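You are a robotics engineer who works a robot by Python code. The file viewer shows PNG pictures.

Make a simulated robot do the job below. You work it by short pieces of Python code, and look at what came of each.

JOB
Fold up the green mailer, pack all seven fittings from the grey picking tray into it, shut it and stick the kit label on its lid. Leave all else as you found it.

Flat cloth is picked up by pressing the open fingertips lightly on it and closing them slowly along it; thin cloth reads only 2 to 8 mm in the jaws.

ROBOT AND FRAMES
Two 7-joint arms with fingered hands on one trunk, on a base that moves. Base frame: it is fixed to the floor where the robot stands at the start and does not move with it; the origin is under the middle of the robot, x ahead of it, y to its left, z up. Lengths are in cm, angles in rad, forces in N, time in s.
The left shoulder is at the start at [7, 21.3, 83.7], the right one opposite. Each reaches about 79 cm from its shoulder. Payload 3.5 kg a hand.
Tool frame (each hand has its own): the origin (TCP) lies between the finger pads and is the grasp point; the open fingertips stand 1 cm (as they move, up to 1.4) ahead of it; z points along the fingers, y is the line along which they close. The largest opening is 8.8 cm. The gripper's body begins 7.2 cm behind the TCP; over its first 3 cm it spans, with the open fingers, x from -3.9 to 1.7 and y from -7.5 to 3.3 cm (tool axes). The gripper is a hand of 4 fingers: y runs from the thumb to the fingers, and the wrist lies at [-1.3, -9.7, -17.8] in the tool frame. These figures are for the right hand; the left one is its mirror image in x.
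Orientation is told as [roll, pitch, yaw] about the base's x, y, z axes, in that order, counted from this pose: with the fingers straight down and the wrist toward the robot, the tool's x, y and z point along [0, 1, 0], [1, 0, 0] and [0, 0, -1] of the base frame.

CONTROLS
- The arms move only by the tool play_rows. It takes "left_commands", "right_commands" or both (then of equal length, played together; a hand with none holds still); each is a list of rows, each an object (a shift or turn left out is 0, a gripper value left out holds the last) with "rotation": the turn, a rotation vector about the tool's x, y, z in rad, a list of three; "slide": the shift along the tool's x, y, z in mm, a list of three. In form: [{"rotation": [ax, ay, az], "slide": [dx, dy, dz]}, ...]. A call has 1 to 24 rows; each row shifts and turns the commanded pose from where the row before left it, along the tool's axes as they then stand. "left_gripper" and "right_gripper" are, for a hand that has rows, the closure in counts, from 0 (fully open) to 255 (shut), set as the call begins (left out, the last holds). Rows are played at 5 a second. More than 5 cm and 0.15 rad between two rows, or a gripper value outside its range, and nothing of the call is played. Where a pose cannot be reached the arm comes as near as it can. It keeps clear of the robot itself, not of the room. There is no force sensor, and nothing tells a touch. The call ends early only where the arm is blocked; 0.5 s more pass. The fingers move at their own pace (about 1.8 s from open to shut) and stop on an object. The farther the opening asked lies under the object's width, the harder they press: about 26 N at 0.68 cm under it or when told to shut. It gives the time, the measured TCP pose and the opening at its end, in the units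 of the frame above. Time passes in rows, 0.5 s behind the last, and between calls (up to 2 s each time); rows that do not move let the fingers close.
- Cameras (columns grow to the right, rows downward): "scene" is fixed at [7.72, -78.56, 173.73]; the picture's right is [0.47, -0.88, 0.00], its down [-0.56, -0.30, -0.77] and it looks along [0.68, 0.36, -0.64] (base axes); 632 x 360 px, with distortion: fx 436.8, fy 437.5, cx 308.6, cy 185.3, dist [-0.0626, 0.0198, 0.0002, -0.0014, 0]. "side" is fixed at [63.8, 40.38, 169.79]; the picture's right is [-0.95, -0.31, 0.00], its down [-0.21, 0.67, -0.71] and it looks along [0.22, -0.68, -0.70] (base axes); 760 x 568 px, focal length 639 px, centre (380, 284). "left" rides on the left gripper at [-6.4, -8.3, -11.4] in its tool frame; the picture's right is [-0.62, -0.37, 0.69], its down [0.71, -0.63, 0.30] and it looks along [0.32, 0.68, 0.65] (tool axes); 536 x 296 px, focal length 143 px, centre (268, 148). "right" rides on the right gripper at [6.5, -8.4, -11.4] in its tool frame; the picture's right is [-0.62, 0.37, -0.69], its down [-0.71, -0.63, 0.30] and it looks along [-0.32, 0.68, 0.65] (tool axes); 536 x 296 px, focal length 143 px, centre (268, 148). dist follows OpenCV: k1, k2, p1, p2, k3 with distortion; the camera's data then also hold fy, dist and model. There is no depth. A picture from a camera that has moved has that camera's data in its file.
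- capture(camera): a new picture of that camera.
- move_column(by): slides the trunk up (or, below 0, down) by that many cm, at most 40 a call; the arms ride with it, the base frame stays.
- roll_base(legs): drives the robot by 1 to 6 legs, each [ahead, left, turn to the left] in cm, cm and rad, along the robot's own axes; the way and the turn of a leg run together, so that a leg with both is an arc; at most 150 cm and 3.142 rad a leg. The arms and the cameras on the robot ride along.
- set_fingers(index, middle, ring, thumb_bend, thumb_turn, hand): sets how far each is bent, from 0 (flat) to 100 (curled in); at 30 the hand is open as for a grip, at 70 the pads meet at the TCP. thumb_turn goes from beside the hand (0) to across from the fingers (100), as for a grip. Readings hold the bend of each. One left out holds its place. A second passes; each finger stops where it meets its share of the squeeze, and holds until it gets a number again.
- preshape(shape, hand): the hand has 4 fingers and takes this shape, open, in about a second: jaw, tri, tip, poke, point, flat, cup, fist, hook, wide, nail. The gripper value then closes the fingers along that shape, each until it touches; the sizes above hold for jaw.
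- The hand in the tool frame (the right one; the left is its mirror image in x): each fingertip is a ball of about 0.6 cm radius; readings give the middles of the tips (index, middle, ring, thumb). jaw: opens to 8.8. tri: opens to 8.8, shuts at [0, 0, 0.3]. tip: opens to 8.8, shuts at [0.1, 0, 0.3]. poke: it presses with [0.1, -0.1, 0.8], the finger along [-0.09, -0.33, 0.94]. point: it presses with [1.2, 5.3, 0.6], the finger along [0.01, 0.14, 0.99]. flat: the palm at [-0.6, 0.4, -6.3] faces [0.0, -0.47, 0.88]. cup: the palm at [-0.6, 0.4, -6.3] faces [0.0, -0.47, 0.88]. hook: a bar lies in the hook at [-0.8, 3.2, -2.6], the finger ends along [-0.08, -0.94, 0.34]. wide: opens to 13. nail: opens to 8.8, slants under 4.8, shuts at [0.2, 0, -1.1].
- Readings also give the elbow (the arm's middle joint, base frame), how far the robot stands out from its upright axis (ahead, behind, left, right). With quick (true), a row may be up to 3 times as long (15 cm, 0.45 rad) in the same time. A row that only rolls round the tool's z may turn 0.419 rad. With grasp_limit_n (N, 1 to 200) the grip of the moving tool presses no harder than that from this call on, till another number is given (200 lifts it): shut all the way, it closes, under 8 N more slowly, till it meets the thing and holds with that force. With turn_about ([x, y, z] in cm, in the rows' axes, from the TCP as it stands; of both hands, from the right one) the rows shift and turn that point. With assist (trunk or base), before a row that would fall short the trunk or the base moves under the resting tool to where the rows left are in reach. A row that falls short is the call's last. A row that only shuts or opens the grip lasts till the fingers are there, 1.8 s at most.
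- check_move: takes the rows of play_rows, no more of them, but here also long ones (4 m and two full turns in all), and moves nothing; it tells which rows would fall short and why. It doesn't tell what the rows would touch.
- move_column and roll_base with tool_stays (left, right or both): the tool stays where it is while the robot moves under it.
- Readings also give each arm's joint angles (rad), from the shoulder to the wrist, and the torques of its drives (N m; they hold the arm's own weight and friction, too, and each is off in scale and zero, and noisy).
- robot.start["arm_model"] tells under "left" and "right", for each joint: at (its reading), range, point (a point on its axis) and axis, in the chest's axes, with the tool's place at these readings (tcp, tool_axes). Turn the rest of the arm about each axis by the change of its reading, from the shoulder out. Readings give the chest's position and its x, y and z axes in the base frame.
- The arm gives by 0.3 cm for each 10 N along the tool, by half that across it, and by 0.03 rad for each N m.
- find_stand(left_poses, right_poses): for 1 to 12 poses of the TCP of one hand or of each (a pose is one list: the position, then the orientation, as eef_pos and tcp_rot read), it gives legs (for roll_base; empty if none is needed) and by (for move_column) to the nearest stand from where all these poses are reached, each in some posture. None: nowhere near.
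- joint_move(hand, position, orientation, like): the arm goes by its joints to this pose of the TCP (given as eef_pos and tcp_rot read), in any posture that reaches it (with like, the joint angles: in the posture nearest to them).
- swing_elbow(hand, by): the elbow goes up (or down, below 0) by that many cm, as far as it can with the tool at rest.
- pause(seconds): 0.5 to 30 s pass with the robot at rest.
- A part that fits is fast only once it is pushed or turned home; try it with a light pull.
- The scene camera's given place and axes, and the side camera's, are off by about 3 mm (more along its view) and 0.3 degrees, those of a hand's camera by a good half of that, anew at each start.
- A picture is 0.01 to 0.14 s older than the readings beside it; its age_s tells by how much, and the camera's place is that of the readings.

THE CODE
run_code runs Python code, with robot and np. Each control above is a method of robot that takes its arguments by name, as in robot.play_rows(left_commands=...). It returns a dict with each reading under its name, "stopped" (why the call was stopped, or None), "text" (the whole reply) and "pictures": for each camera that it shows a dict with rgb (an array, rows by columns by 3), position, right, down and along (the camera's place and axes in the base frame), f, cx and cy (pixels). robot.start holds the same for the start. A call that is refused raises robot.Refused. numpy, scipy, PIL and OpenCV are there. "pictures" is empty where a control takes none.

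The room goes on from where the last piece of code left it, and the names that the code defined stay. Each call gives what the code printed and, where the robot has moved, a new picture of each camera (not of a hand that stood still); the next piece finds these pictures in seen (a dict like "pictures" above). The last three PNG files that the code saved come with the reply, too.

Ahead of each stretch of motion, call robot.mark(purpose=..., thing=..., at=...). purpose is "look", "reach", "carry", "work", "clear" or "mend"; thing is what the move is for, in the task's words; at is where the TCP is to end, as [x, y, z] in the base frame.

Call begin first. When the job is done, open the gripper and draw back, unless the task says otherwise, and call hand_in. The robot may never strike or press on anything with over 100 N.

Request:
begin()

```text
The code runs in /workdir/runs/start0.
clock: 0.0
left_eef_pos: [50.99, 8.37, 108.04]
left_tcp_rot: [-0.001, 0.002, -0.001]
left_grip_width: 8.78
left_shape: jaw
left_bend: [30.0, 30.0, 30.0, 30.0, 97.0]
left_fingertips: [[-0.44, 4.97, 0.21], [0.92, 4.96, 0.28], [2.27, 4.98, 0.02], [-0.01, -5.02, 0.13]]
left_joint angles: [2.889, -0.182, 0.265, 0.845, 0.496, -1.365, -0.182]
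left_joint torques: [8.89, 3.78, -0.71, -4.7, -0.13, 0.34, -0.01]
left_elbow: [16.95, 15.11, 110.98]
right_eef_pos: [44.66, -38.0, 104.4]
right_tcp_rot: [0.002, 0.001, 0.001]
right_grip_width: 8.79
right_shape: jaw
right_bend: [30.0, 30.0, 30.0, 30.0, 97.0]
right_fingertips: [[0.54, 4.93, 0.21], [-0.87, 5.01, 0.32], [-2.26, 5.0, -0.01], [0.0, -5.0, 0.1]]
right_joint angles: [2.964, 0.168, -0.782, 0.998, -1.255, -1.094, 0.539]
right_joint torques: [7.78, -4.72, 0.19, -5.0, 0.33, 0.39, 0.05]
right_elbow: [14.24, -28.26, 111.78]
trunk travel left (down, up): [-40.0, 44.0]
robot x, y, heading: [0.12, 0.06, 0.003]
stands out: [57.4, 26.5, 27.4, 48.1]
chest position: [0.23, -0.01, 83.72]
chest axes: [[1.0, 0.0, -0.0023], [0.0, 1.0, 0.0011], [0.0023, -0.0011, 1.0]]
at 0 s; pictures: scene, right, left, side
```

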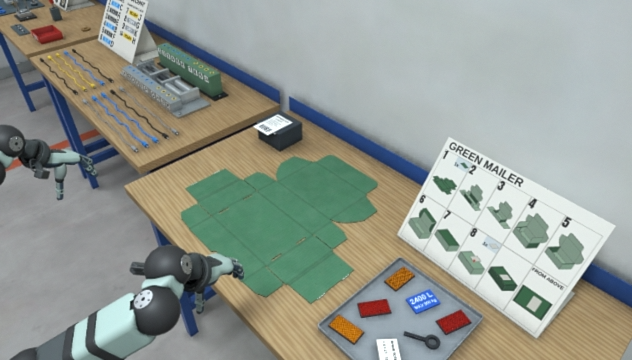

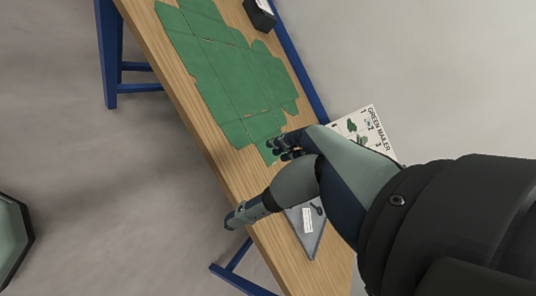

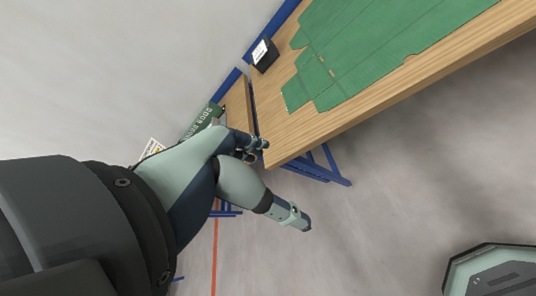

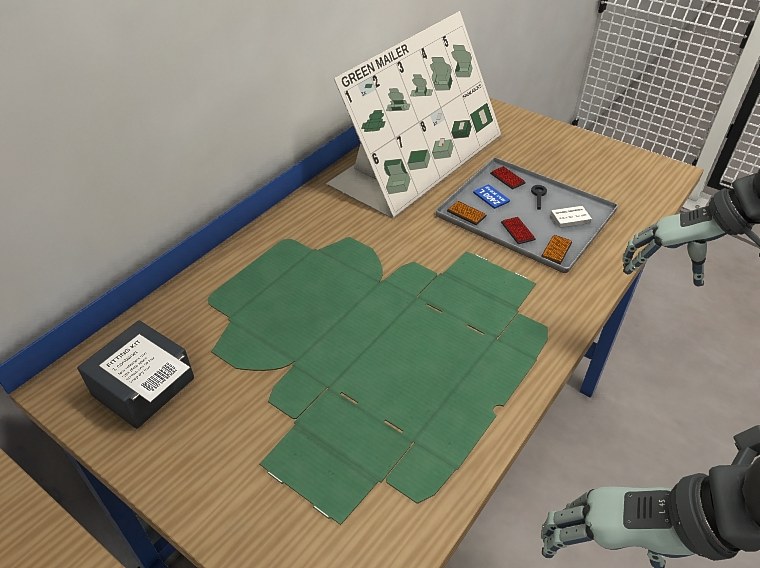

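```python
from PIL import Image
import cv2, json
st=robot.start
print(st.keys())
for k,v in st['pictures'].items():
    print(k,{a:b for a,b in v.items() if a!='rgb'}, v['rgb'].shape)
print(json.dumps(st['arm_model'],default=str))
def crop(img,box,s,name):
    im=Image.fromarray(img).crop(box)
    im=im.resize((int(im.width*s),int(im.height*s)),Image.LANCZOS); im.save(name)
P=st['pictures']
crop(P['scene']['rgb'],(390,125,632,345),5,'a.png')
crop(P['side']['rgb'],(320,0,520,220),5,'b.png')
crop(P['side']['rgb'],(190,220,570,540),3.5,'c.png')
```

```text
dict_keys(['stopped', 'text', 'clock', 'left_eef_pos', 'left_tcp_rot', 'left_grip_width', 'left_shape', 'left_bend', 'left_fingertips', 'left_joint angles', 'left_joint torques', 'left_elbow', 'right_eef_pos', 'right_tcp_rot', 'right_grip_width', 'right_shape', 'right_bend', 'right_fingertips', 'right_joint angles', 'right_joint torques', 'right_elbow', 'trunk travel left (down, up)', 'robot x, y, heading', 'stands out', 'chest position', 'chest axes', 'pictures', 'arm_model'])
scene {'position': array([  7.72, -78.56, 173.73]), 'right': array([ 0.4724, -0.8814,  0.    ]), 'down': array([-0.5628, -0.3016, -0.7696]), 'along': array([ 0.6783,  0.3635, -0.6385]), 'f': 436.8, 'cx': 308.6, 'cy': 185.3, 'fy': 437.5, 'dist': array([-0.0626,  0.0198,  0.0002, -0.0014,  0.    ]), 'model': 'radial', 'age_s': 0.047} (360, 632, 3)
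right {'position': array([ 36.15, -31.58, 115.57]), 'right': array([ 0.3693, -0.6197,  0.6926]), 'down': array([-0.6289, -0.7153, -0.3047]), 'along': array([ 0.6842, -0.3231, -0.6538]), 'f': 142.7, 'cx': 268.0, 'cy': 148.0, 'age_s': 0.02} (296, 536, 3)
left {'position': array([ 42.79,   1.83, 119.44]), 'right': array([-0.3695, -0.62  , -0.6922]), 'down': array([-0.6309,  0.7143, -0.303 ]), 'along': array([ 0.6822,  0.3247, -0.655 ]), 'f': 142.7, 'cx': 268.0, 'cy': 148.0, 'age_s': 0.04} (296, 536, 3)
side {'position': array([ 63.8 ,  40.38, 169.79]), 'right': array([-0.9519, -0.3063,  0.    ]), 'down': array([-0.2144,  0.6663, -0.7142]), 'along': array([ 0.2187, -0.6799, -0.7   ]), 'f': 639.3, 'cx': 380.0, 'cy': 284.0, 'age_s': 0.04} (568, 760, 3)
{"left": {"at": [2.88887, -0.18082, 0.26599, 0.84439, 0.4955, -1.36397, -0.18064], "range": [[-1.15192, 2.96706], [-0.40143, 2.56563], [-2.56563, 2.56563], [0.03491, 2.51327], [-1.46608, 1.46608], [-2.00713, 2.00713], [-3.00197, 3.00197]], "point": [[6.81, 14.64, 0.01], [6.81, 21.38, 0.01], [8.96, 19.8, 8.45], [16.67, 15.36, 27.31], [34.3, 8.56, 39.24], [40.74, 9.83, 42.26], [44.07, 9.83, 37.88]], "axis": [[0.0, -1.0, 0.0011], [-0.9688, 0.0003, 0.2478], [-0.2438, 0.1787, -0.9532], [0.2976, 0.9492, 0.1018], [-0.4309, 0.0384, 0.9016], [0.1432, -0.9835, 0.1103], [-0.6046, 0.0013, 0.7965]], "slides": [false, false, false, false, false, false, false], "tcp": [50.49, 8.54, 24.52], "tool_axes": [[0.0, 1.0, -0.0017], [1.0, 0.0, 0.0035], [0.0035, -0.0017, -1.0]]}, "right": {"at": [2.96392, 0.16755, -0.78121, 0.99798, -1.25542, -1.09345, 0.53966], "range": [[-1.15192, 2.96706], [-0.40143, 2.56563], [-2.56563, 2.56563], [0.03491, 2.51327], [-1.46608, 1.46608], [-2.00713, 2.00713], [-3.00197, 3.00197]], "point": [[6.81, -14.44, 0.05], [6.81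, -21.19, 0.06], [8.33, -22.66, 8.65], [13.85, -28.09, 28.02], [27.91, -42.33, 37.97], [34.3, -39.02, 38.65], [37.63, -39.03, 34.27]], "axis": [[0.0, -1.0, 0.0011], [0.9847, -0.0002, -0.1745], [0.1721, -0.1656, 0.9711], [0.714, 0.7001, -0.0071], [0.2232, -0.2373, -0.9454], [0.4094, -0.8574, 0.3118], [0.6047, -0.001, -0.7965]], "slides": [false, false, false, false, false, false, false], "tcp": [44.05, -37.79, 20.9], "tool_axes": [[-0.0001, 1.0, -0.0013], [1.0, 0.0001, 0.0036], [0.0036, -0.0013, -1.0]]}}
at 0 s; pictures: a.png, b.png, c.png
```

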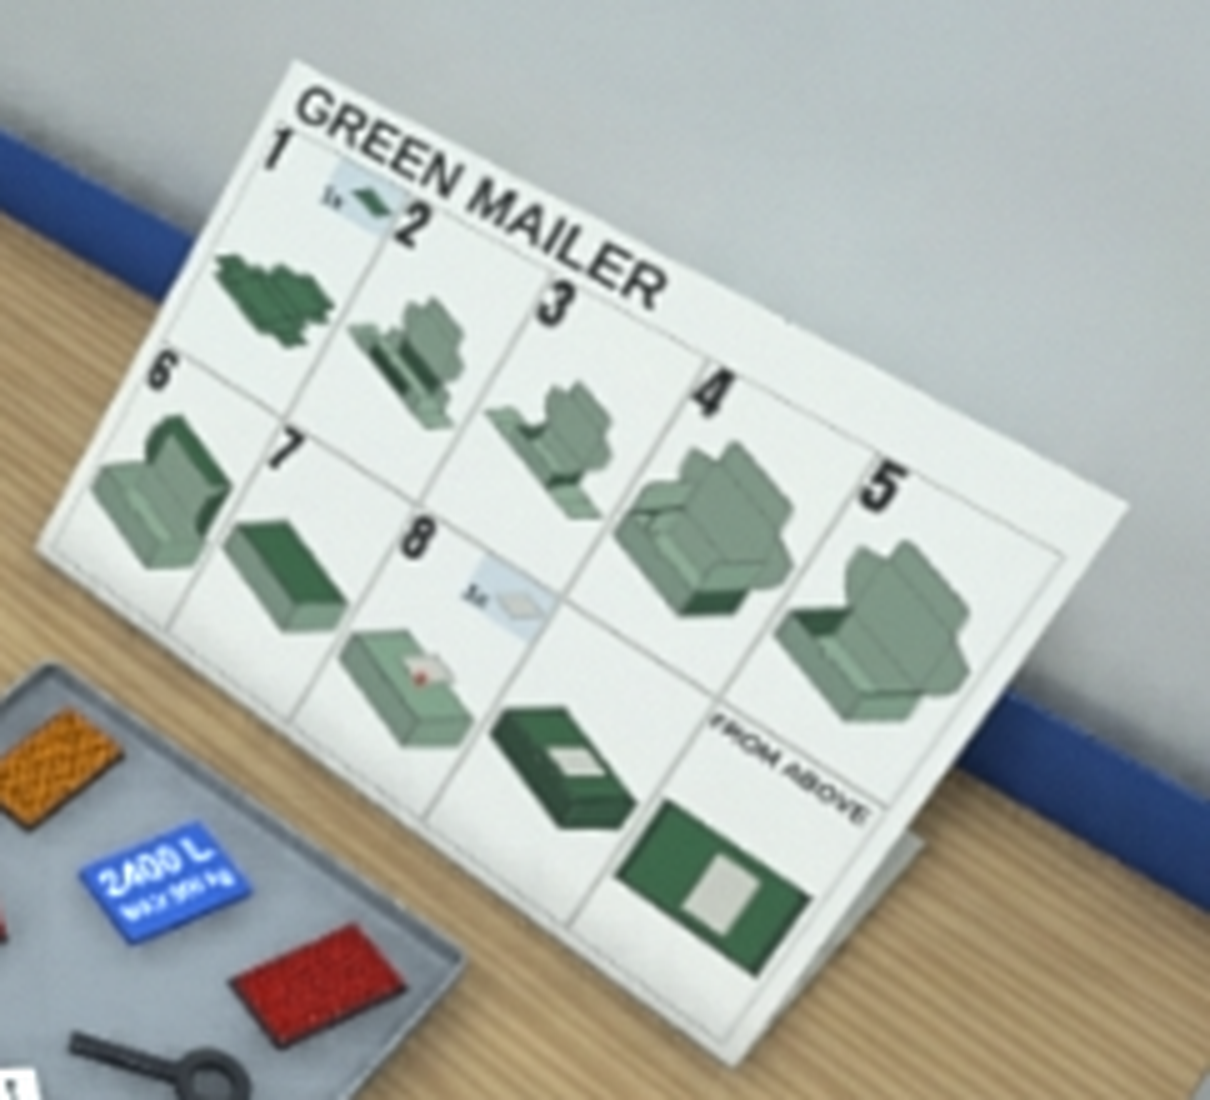

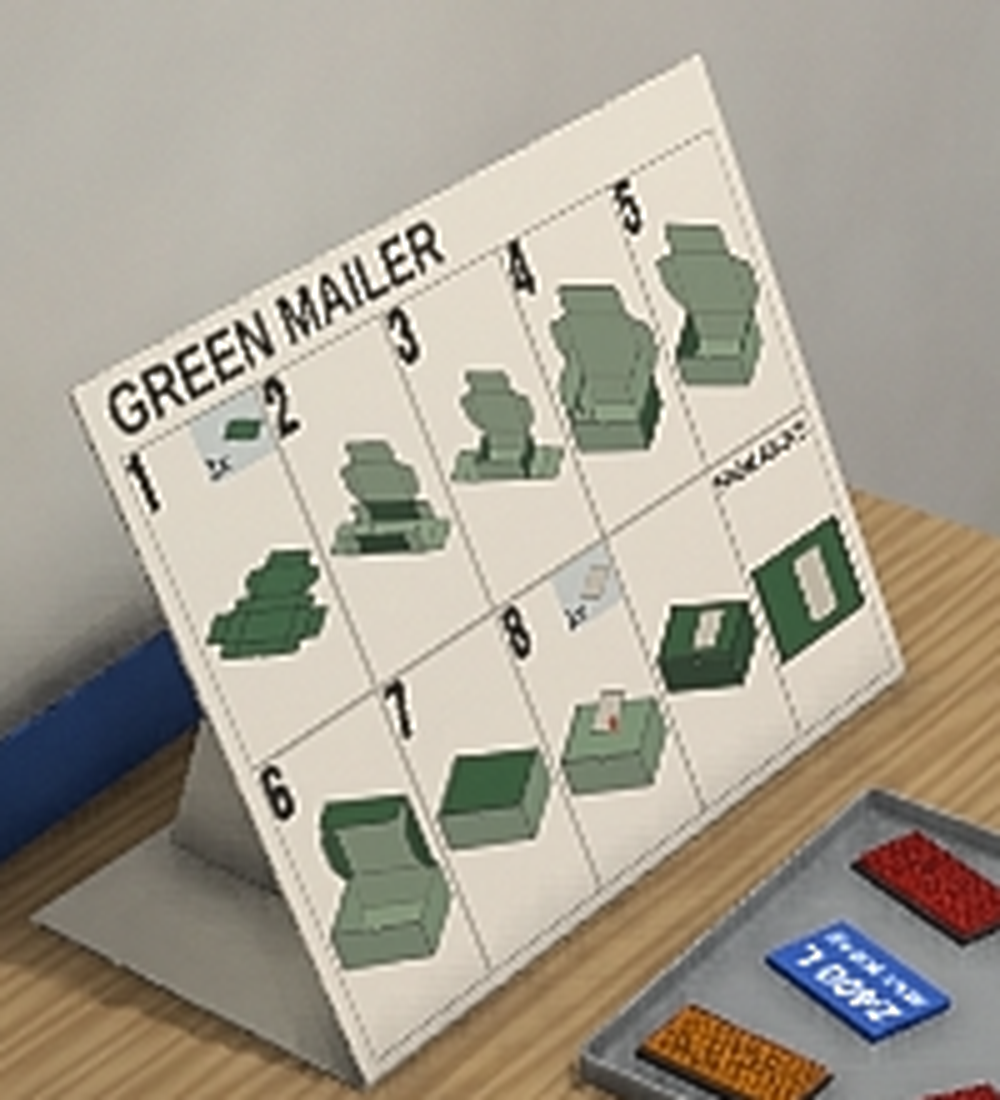

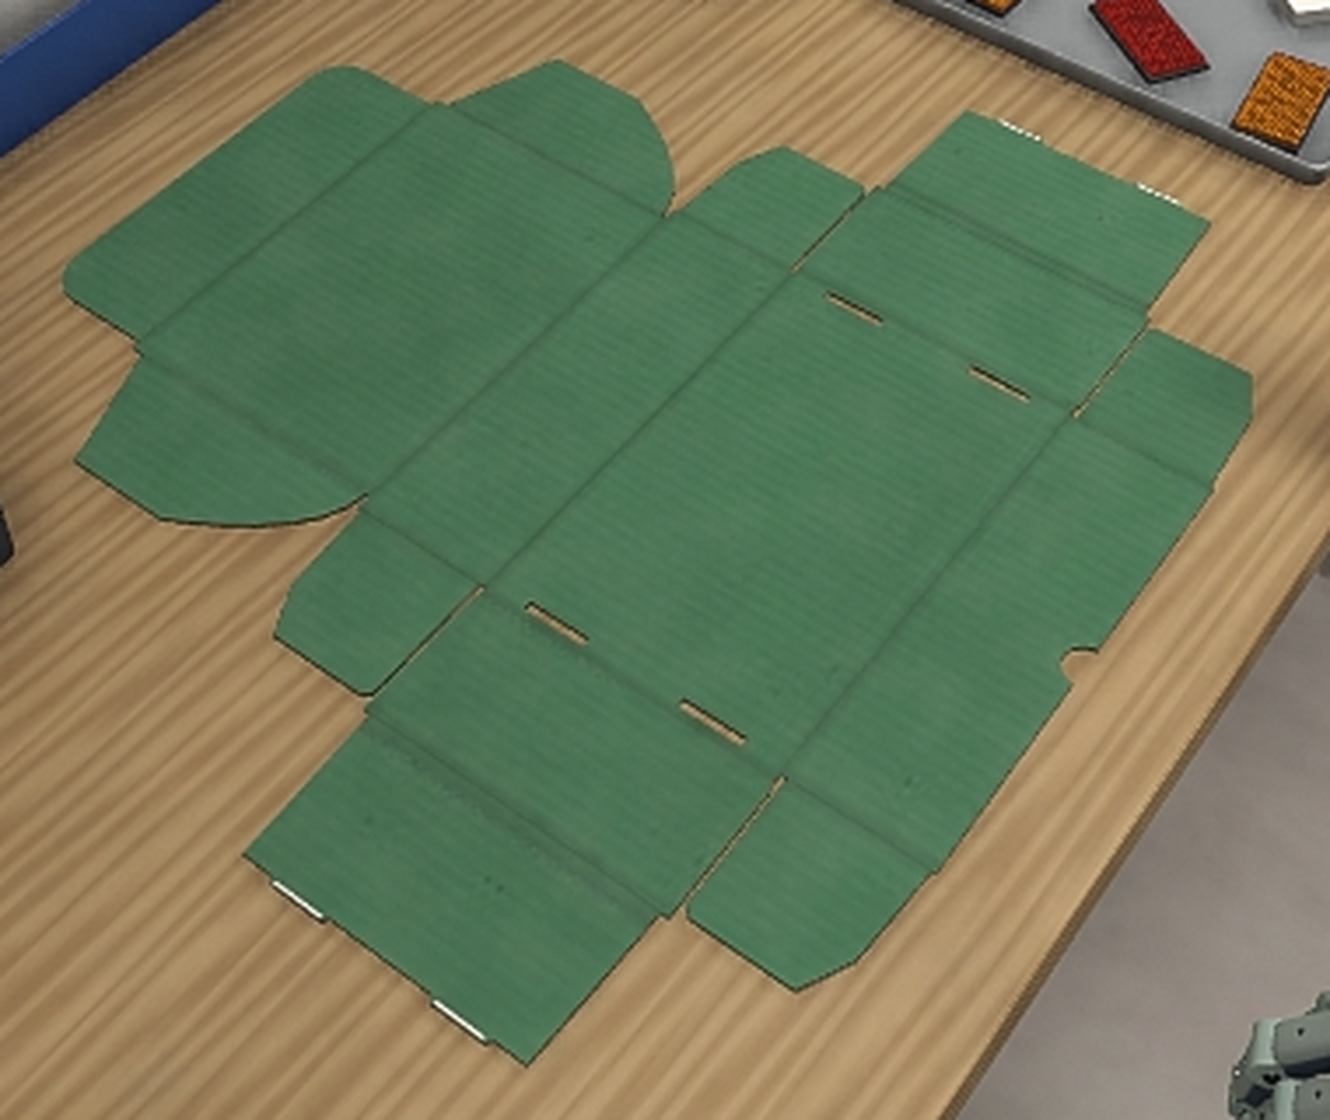

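```python
from scipy.spatial.transform import Rotation as Rot
np.set_printoptions(precision=2,suppress=True,linewidth=160)
def camR(c):
    R=np.array([c['right'],c['down'],c['along']],float)
    u,s,vt=np.linalg.svd(R); return u@vt
def camK(c): return np.array([[c['f'],0,c['cx']],[0,c.get('fy',c['f']),c['cy']],[0,0,1.]])
def proj(c,X):
    X=np.atleast_2d(np.array(X,float)); Y=(X-c['position'])@camR(c).T
    x=Y[:,0]/Y[:,2]; y=Y[:,1]/Y[:,2]
    if 'dist' in c and c['dist'] is not None:
        k1,k2,p1,p2,k3=c['dist']; r2=x*x+y*y; d=1+k1*r2+k2*r2**2+k3*r2**3
        x,y=x*d+2*p1*x*y+p2*(r2+2*x*x), y*d+p1*(r2+2*y*y)+2*p2*x*y
    return np.c_[c['f']*x+c['cx'],c.get('fy',c['f'])*y+c['cy']]
def ray(c,uv):
    uv=np.array(uv,float).reshape(1,1,2)
    n=cv2.undistortPoints(uv,camK(c),np.array(c.get('dist',np.zeros(5)),float)).ravel()
    d=camR(c).T@np.array([n[0],n[1],1]); return d/np.linalg.norm(d)
def onz(c,uv,z):
    d=ray(c,uv); return c['position']+d*(z-c['position'][2])/d[2]
def tri(*obs):
    A=np.zeros((3,3));b=np.zeros(3)
    for c,uv in obs:
        d=ray(c,uv);M=np.eye(3)-np.outer(d,d);A+=M;b+=M@c['position']
    X=np.linalg.solve(A,b)
    return X,[float(np.linalg.norm(np.cross(X-c['position'],ray(c,uv)))) for c,uv in obs]
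crop(P['scene']['rgb'],(170,140,390,310),6,'a.png')
crop(P['side']['rgb'],(420,140,640,290),6,'b.png')
crop(P['side']['rgb'],(60,305,210,440),8,'c.png')
```

```text
at 0 s; pictures: a.png, b.png, c.png
```

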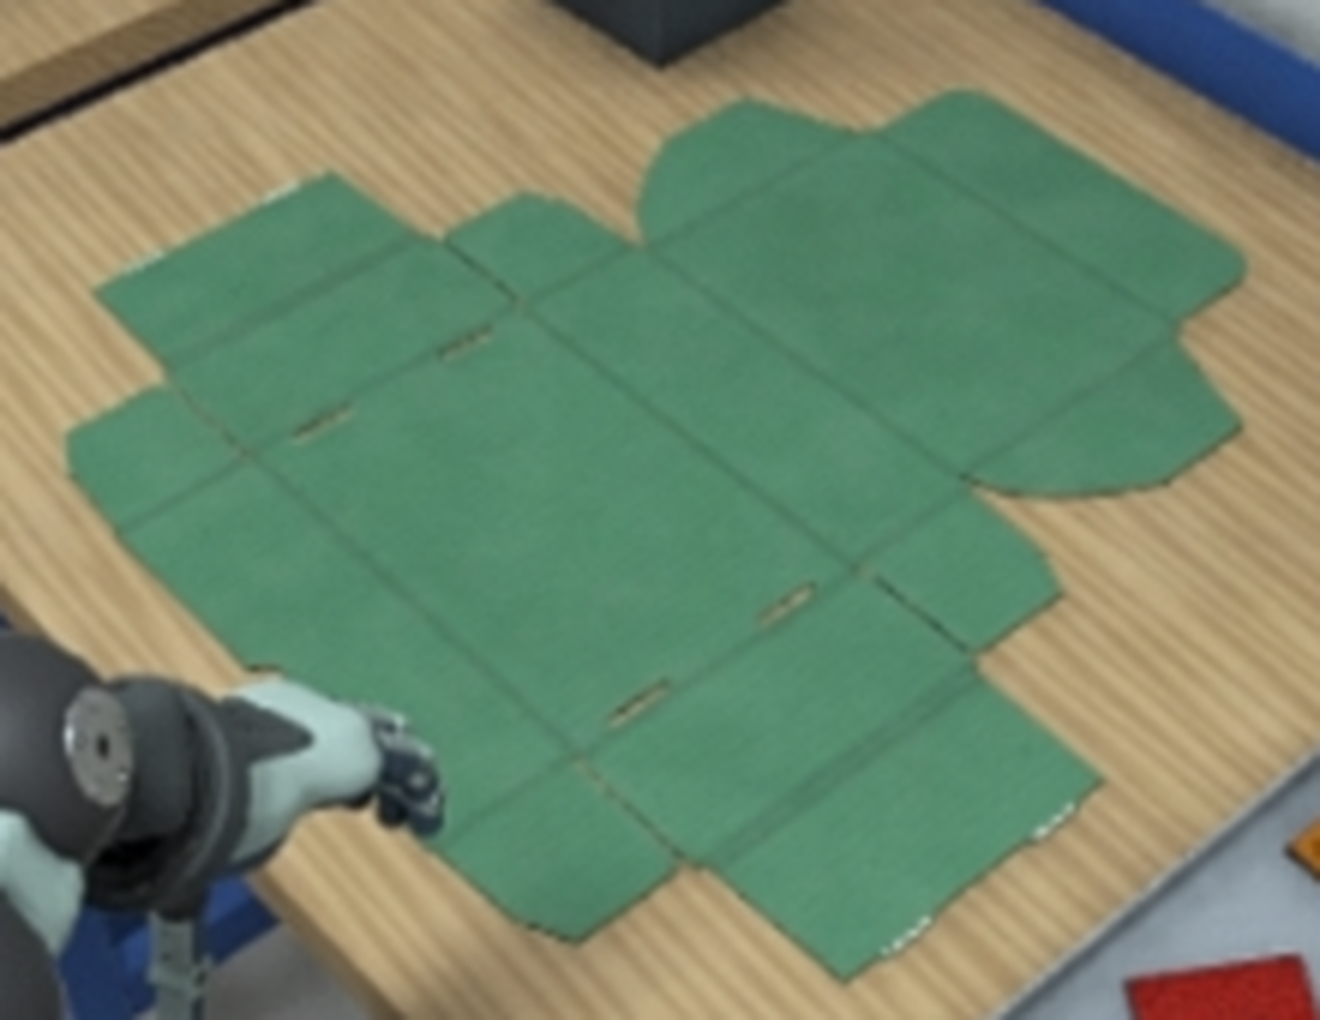

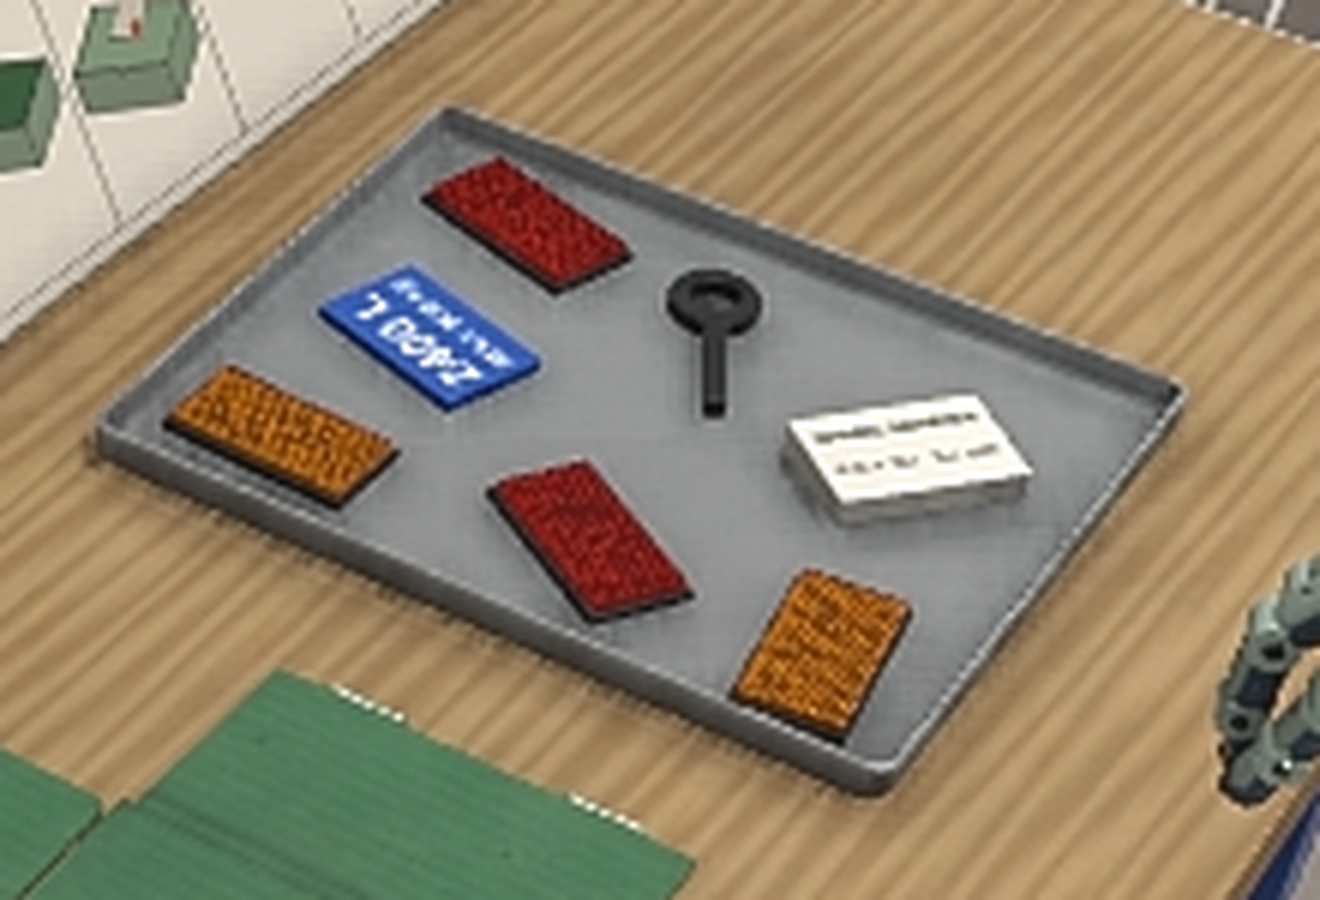

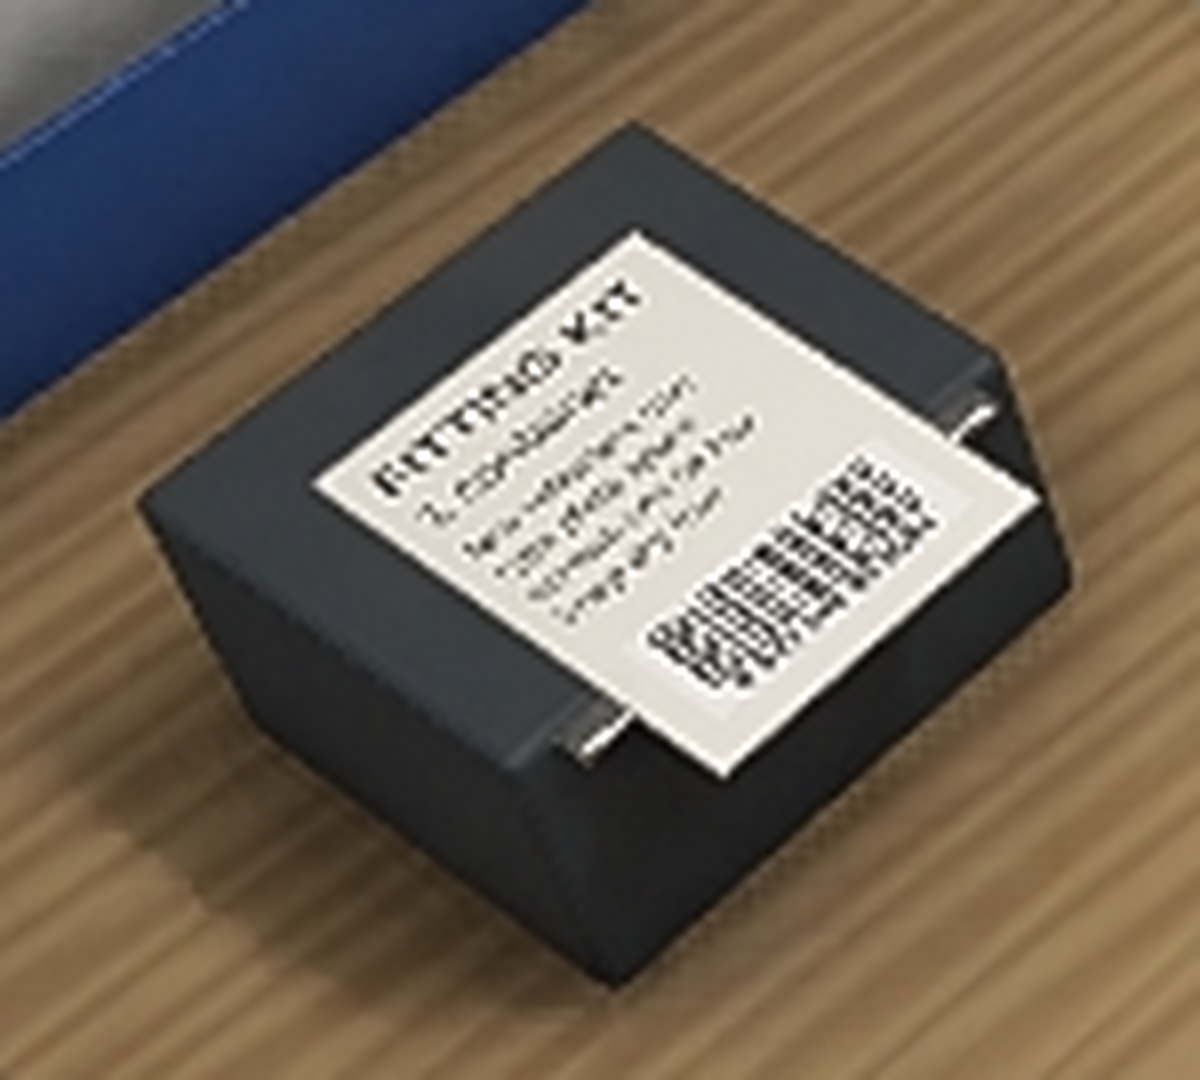

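```python
S,C=P['side'],P['scene']
sd=lambda x,y:(190+x/3.5,220+y/3.5)
sc=lambda x,y:(170+x/6,140+y/6)
pairs={'Linner_front':((527,1066),(93,292)),'Linner_back':((243,855),(330,171)),
'Rinner_front':((1211,223),(846,982)),'Rinner_back':((966,110),(1103,781)),
'baseFL':((785,775),(248,455)),'baseBL':((484,587),(520,303)),'baseFR':((1075,414),(579,759)),'baseBR':((794,270),(860,568)),
'dustL':((75,461),(745,97)),'dustR':((556,59),(1243,427)),'earFL':((797,991),(66,436)),'earFR':((1252,375),(577,941)),'earBR':((785,146),(1062,594)),'earBL':((274,637),(525,192))}
for k,(a,b) in pairs.items():
    X,e=tri((S,sd(*a)),(C,sc(*b))); print(k,X,np.round(e,2))
def top(c,z,x0,x1,y0,y1,s,grid=5):
    # image up = +x, left = +y
    H=int((x1-x0)*s);W=int((y1-y0)*s)
    xs=x1-(np.arange(H)+.5)/s; ys=y1-(np.arange(W)+.5)/s
    XX,YY=np.meshgrid(xs,ys,indexing='ij')
    uv=proj(c,np.c_[XX.ravel(),YY.ravel(),np.full(XX.size,z)]).reshape(H,W,2).astype(np.float32)-.5
    im=cv2.remap(c['rgb'],uv[...,0],uv[...,1],cv2.INTER_CUBIC)
    if grid:
        for x in np.arange(np.ceil(x0/grid)*grid,x1,grid):
            r=int((x1-x)*s); cv2.line(im,(0,r),(12,r),(255,255,0),1); cv2.putText(im,'%g'%x,(14,r+4),0,.4,(255,255,0),1)
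            for y in np.arange(np.ceil(y0/grid)*grid,y1,grid): cv2.circle(im,(int((y1-y)*s),r),1,(255,255,0),-1)
        for y in np.arange(np.ceil(y0/grid)*grid,y1,grid):
            q=int((y1-y)*s); cv2.line(im,(q,0),(q,12),(255,255,0),1); cv2.putText(im,'%g'%y,(q-10,24),0,.4,(255,255,0),1)
    return im
```

```text
Linner_front [81.09  4.7  85.87] [0.26 0.26]
Linner_back [95.39 -0.11 85.93] [0.16 0.16]
Rinner_front [ 62.24 -49.95  86.11] [0.06 0.06]
Rinner_back [ 76.56 -54.85  86.03] [0.08 0.08]
baseFL [ 74.9  -10.46  86.3 ] [0.17 0.17]
baseBL [ 90.68 -15.76  86.22] [0.16 0.16]
baseFR [ 66.79 -34.51  86.06] [0.14 0.14]
baseBR [ 82.57 -39.87  86.01] [0.09 0.09]
dustL [112.26 -16.86  85.92] [0.11 0.11]
dustR [100.1  -52.02  85.97] [0.08 0.08]
earFL [71.93 -1.43 85.94] [0.25 0.25]
earFR [ 58.78 -39.56  86.22] [0.07 0.07]
earBR [ 85.51 -48.82  86.1 ] [0.01 0.01]
earBL [ 98.9  -10.58  85.84] [0.22 0.22]
at 0 s; pictures: none, as the robot has not moved
```

```python
Image.fromarray(top(S,86.05,40,135,-100,25,10)).save('a.png')
Image.fromarray(top(C,86.05,40,135,-100,25,10)).save('b.png')
```

```text
at 0 s; pictures: a.png, b.png
```

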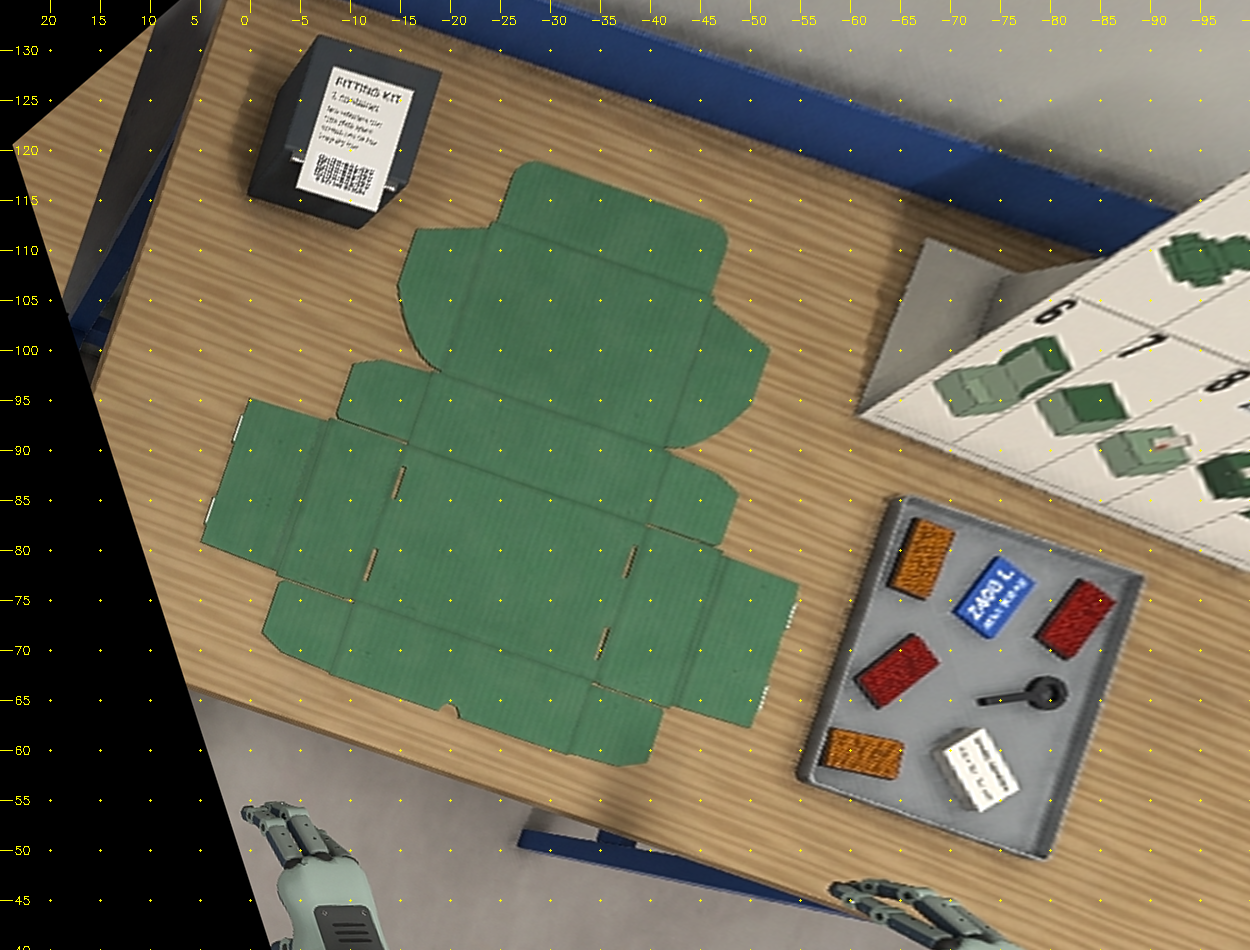

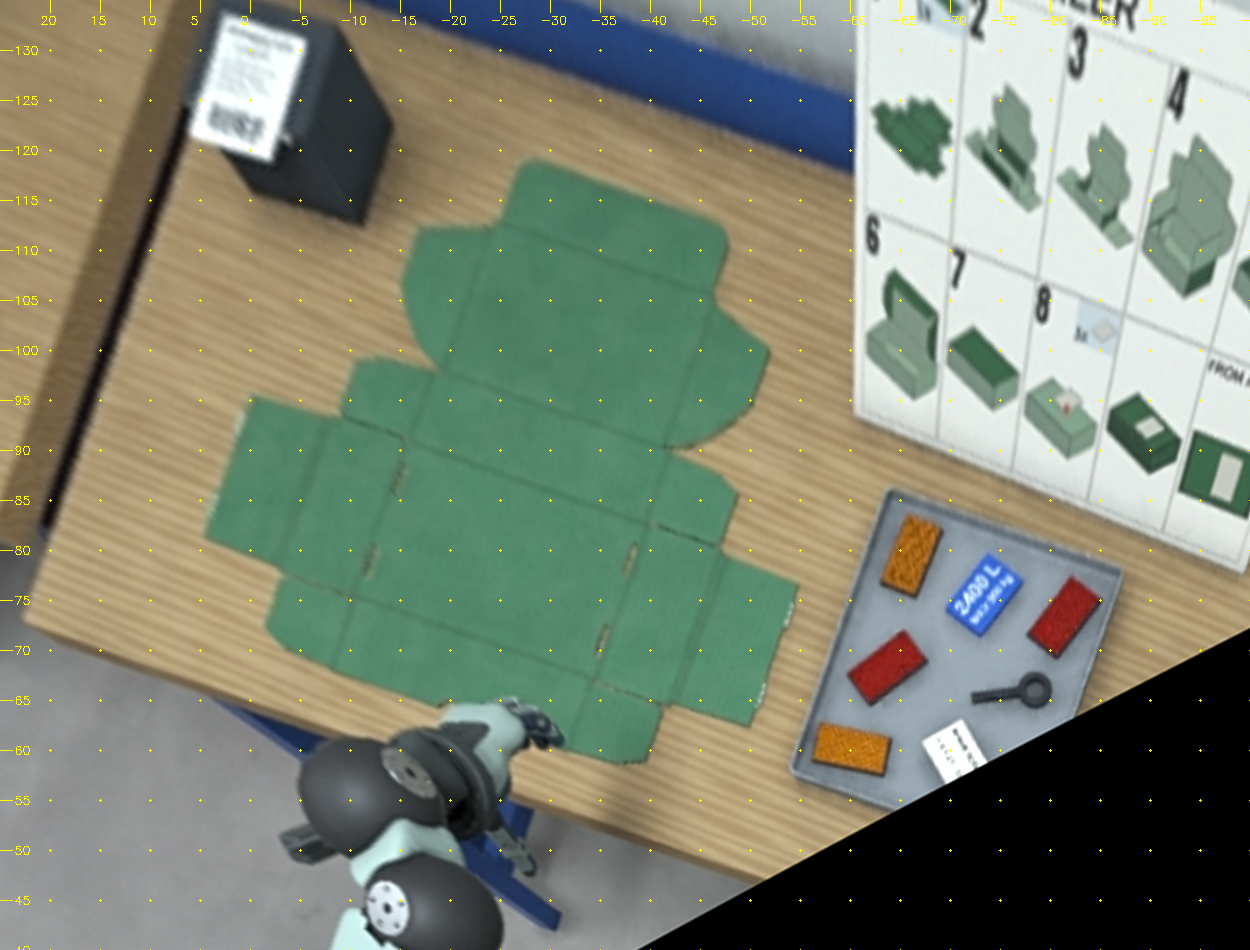

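```python
class Fr:
    def __init__(s,x,y,th,z=0): s.o=np.array([x,y,z],float); s.th=th; s.R=Rot.from_euler('z',th).as_matrix()
    def w(s,p): return np.array(p,float)@s.R.T+s.o
    def l(s,p): return (np.array(p,float)-s.o)@s.R
ZT=85.9
B0=Fr(78.72,-25.15,np.radians(-18.75),ZT)
def topf(c,F,z,x0,x1,y0,y1,s,grid=5):
    H=int((x1-x0)*s);W=int((y1-y0)*s)
    xs=x1-(np.arange(H)+.5)/s; ys=y1-(np.arange(W)+.5)/s
    XX,YY=np.meshgrid(xs,ys,indexing='ij')
    uv=proj(c,F.w(np.c_[XX.ravel(),YY.ravel(),np.full(XX.size,z)])).reshape(H,W,2).astype(np.float32)-.5
    im=cv2.remap(c['rgb'],uv[...,0],uv[...,1],cv2.INTER_CUBIC)
    if grid:
        for x in np.arange(np.ceil(x0/grid)*grid,x1,grid):
            r=int((x1-x)*s); cv2.line(im,(0,r),(12,r),(255,255,0),1); cv2.putText(im,'%g'%x,(14,r+4),0,.4,(255,255,0),1)
            for y in np.arange(np.ceil(y0/grid)*grid,y1,grid): cv2.circle(im,(int((y1-y)*s),r),1,(255,255,0),-1)
        for y in np.arange(np.ceil(y0/grid)*grid,y1,grid):
            q=int((y1-y)*s); cv2.line(im,(q,0),(q,12),(255,255,0),1); cv2.putText(im,'%g'%y,(q-10,24),0,.4,(255,255,0),1)
    return im
Image.fromarray(topf(S,B0,.15,-25,45,-35,35,20)).save('a.png')
# rectified instruction board
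def rect(c,quad,W,H):
    M=cv2.getPerspectiveTransform(np.float32([[0,0],[W,0],[W,H],[0,H]]),np.float32(quad)-.5)
    return cv2.warpPerspective(c['rgb'],M,(W,H),flags=cv2.INTER_LANCZOS4|cv2.WARP_INVERSE_MAP)
Image.fromarray(rect(C,[(390+295/5,125+60/5),(390+1130/5,125+505/5),(390+735/5,125+1065/5),(390+38/5,125+547/5)],1500,1000)).save('b.png')
Image.fromarray(rect(S,[(320+72/5,392/5),(320+698/5,55/5),(320+903/5,668/5),(320+368/5,1085/5)],1500,1000)).save('c.png')
```

```text
at 0 s; pictures: a.png, b.png, c.png
```

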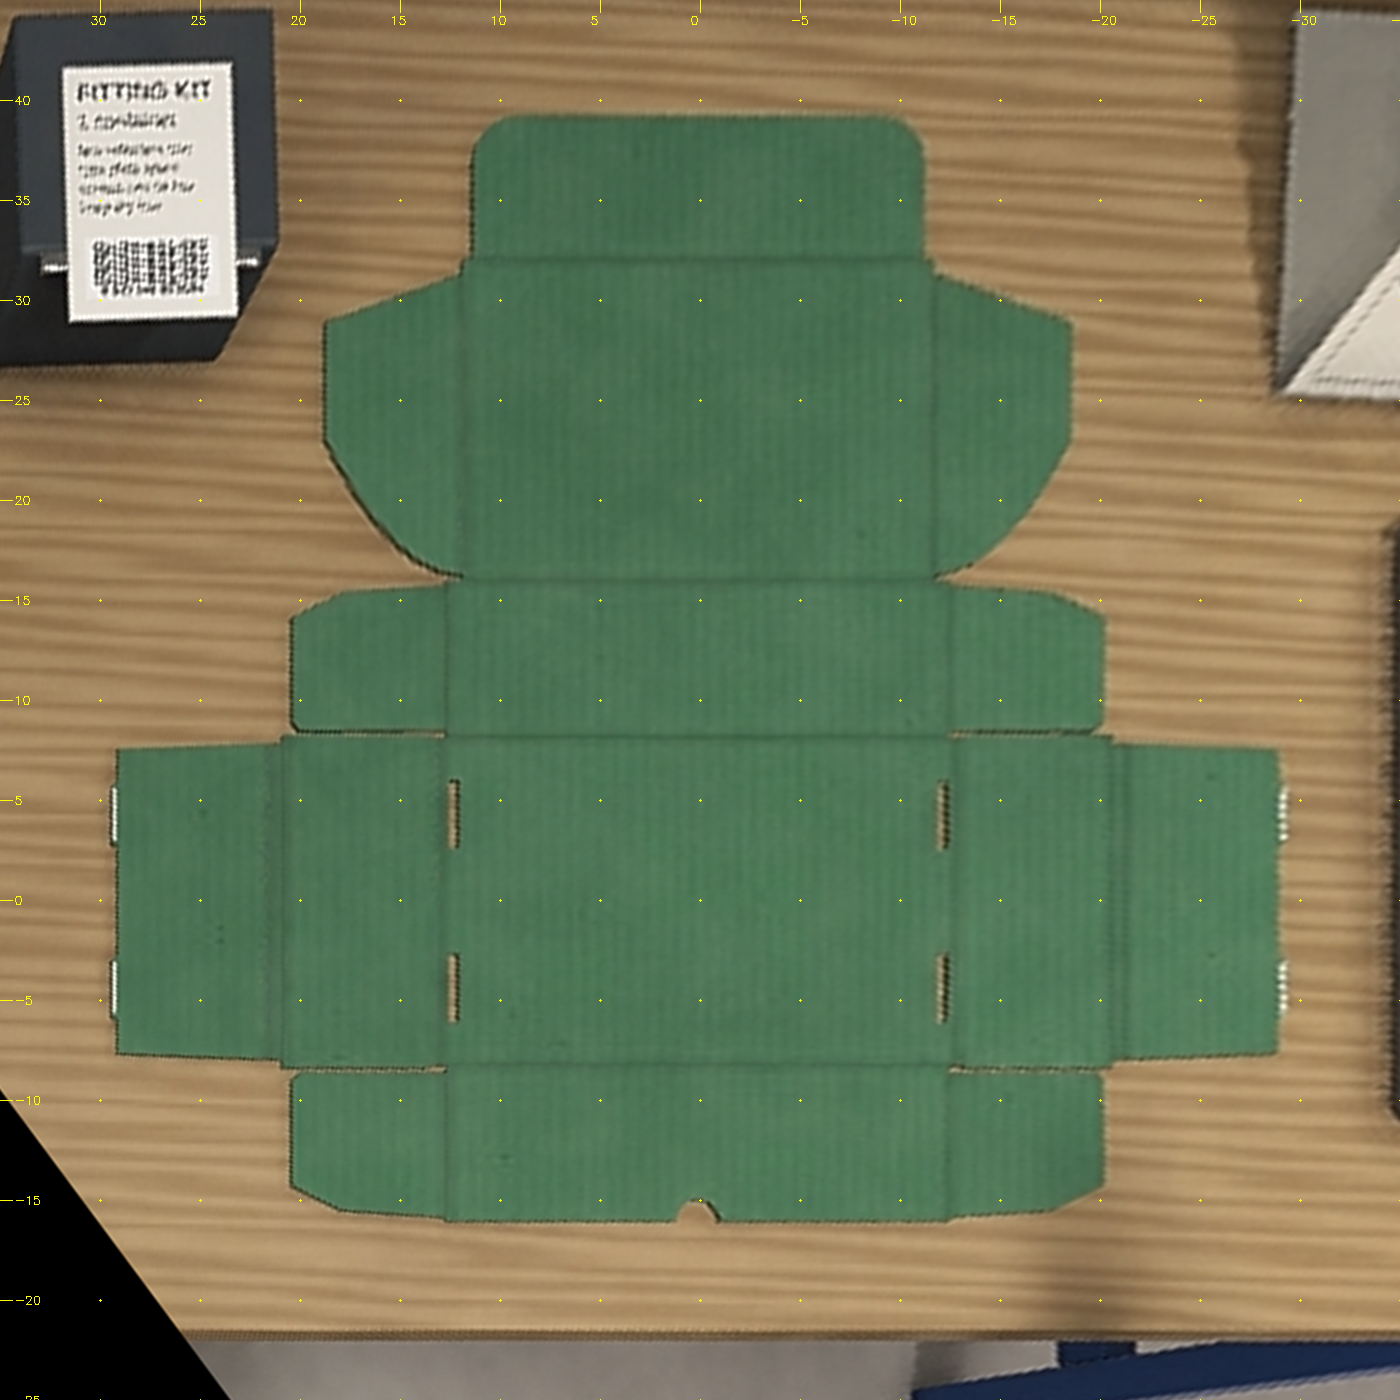

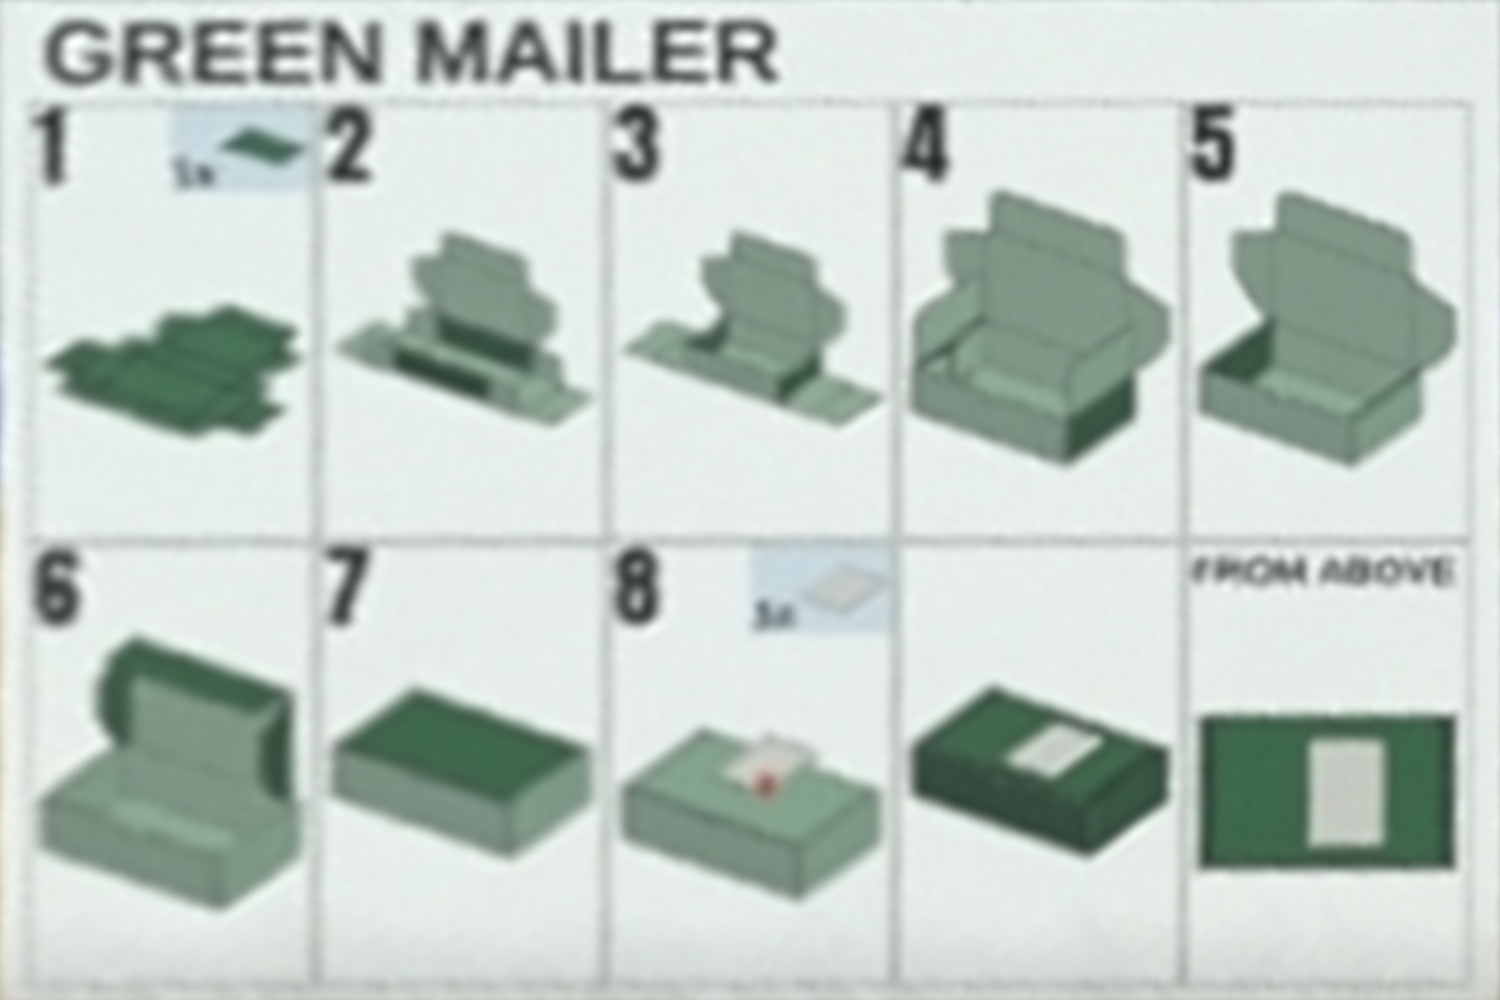

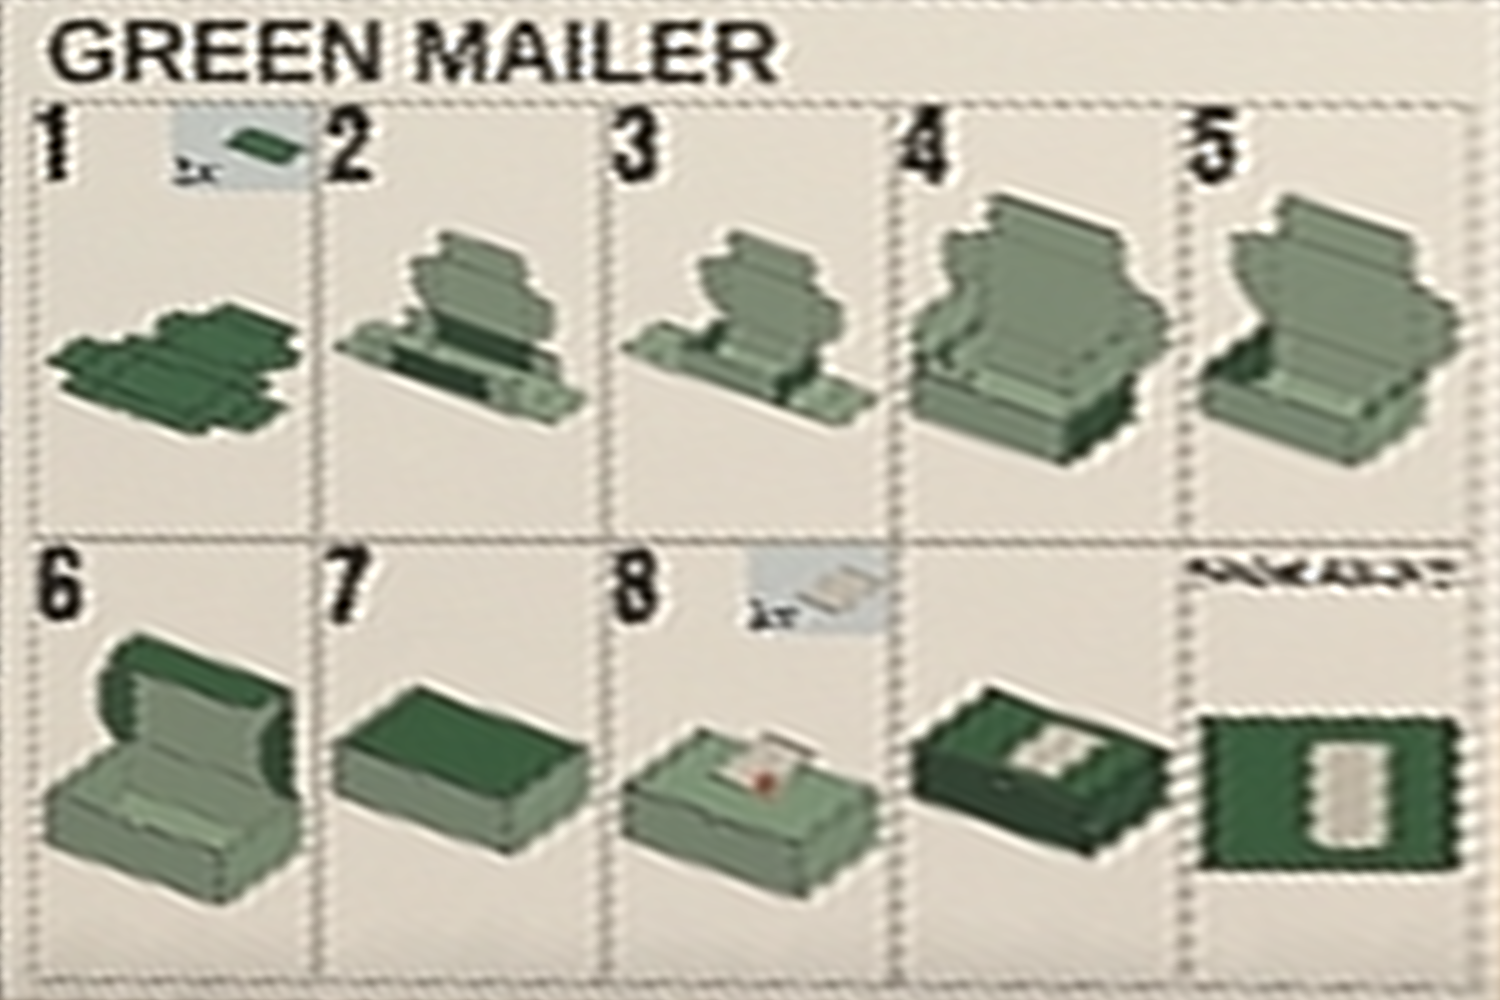

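```python
crop(S['rgb'],(530,420,760,568),6,'a.png')
crop(S['rgb'],(610,165,760,300),8,'b.png')
im=np.vstack([P['right']['rgb'],P['left']['rgb']]); crop(im,(0,0,536,592),2.5,'c.png')
print([m for m in dir(robot) if not m.startswith('_')])
```

```text
['Refused', 'start']
at 0 s; pictures: a.png, b.png, c.png
```

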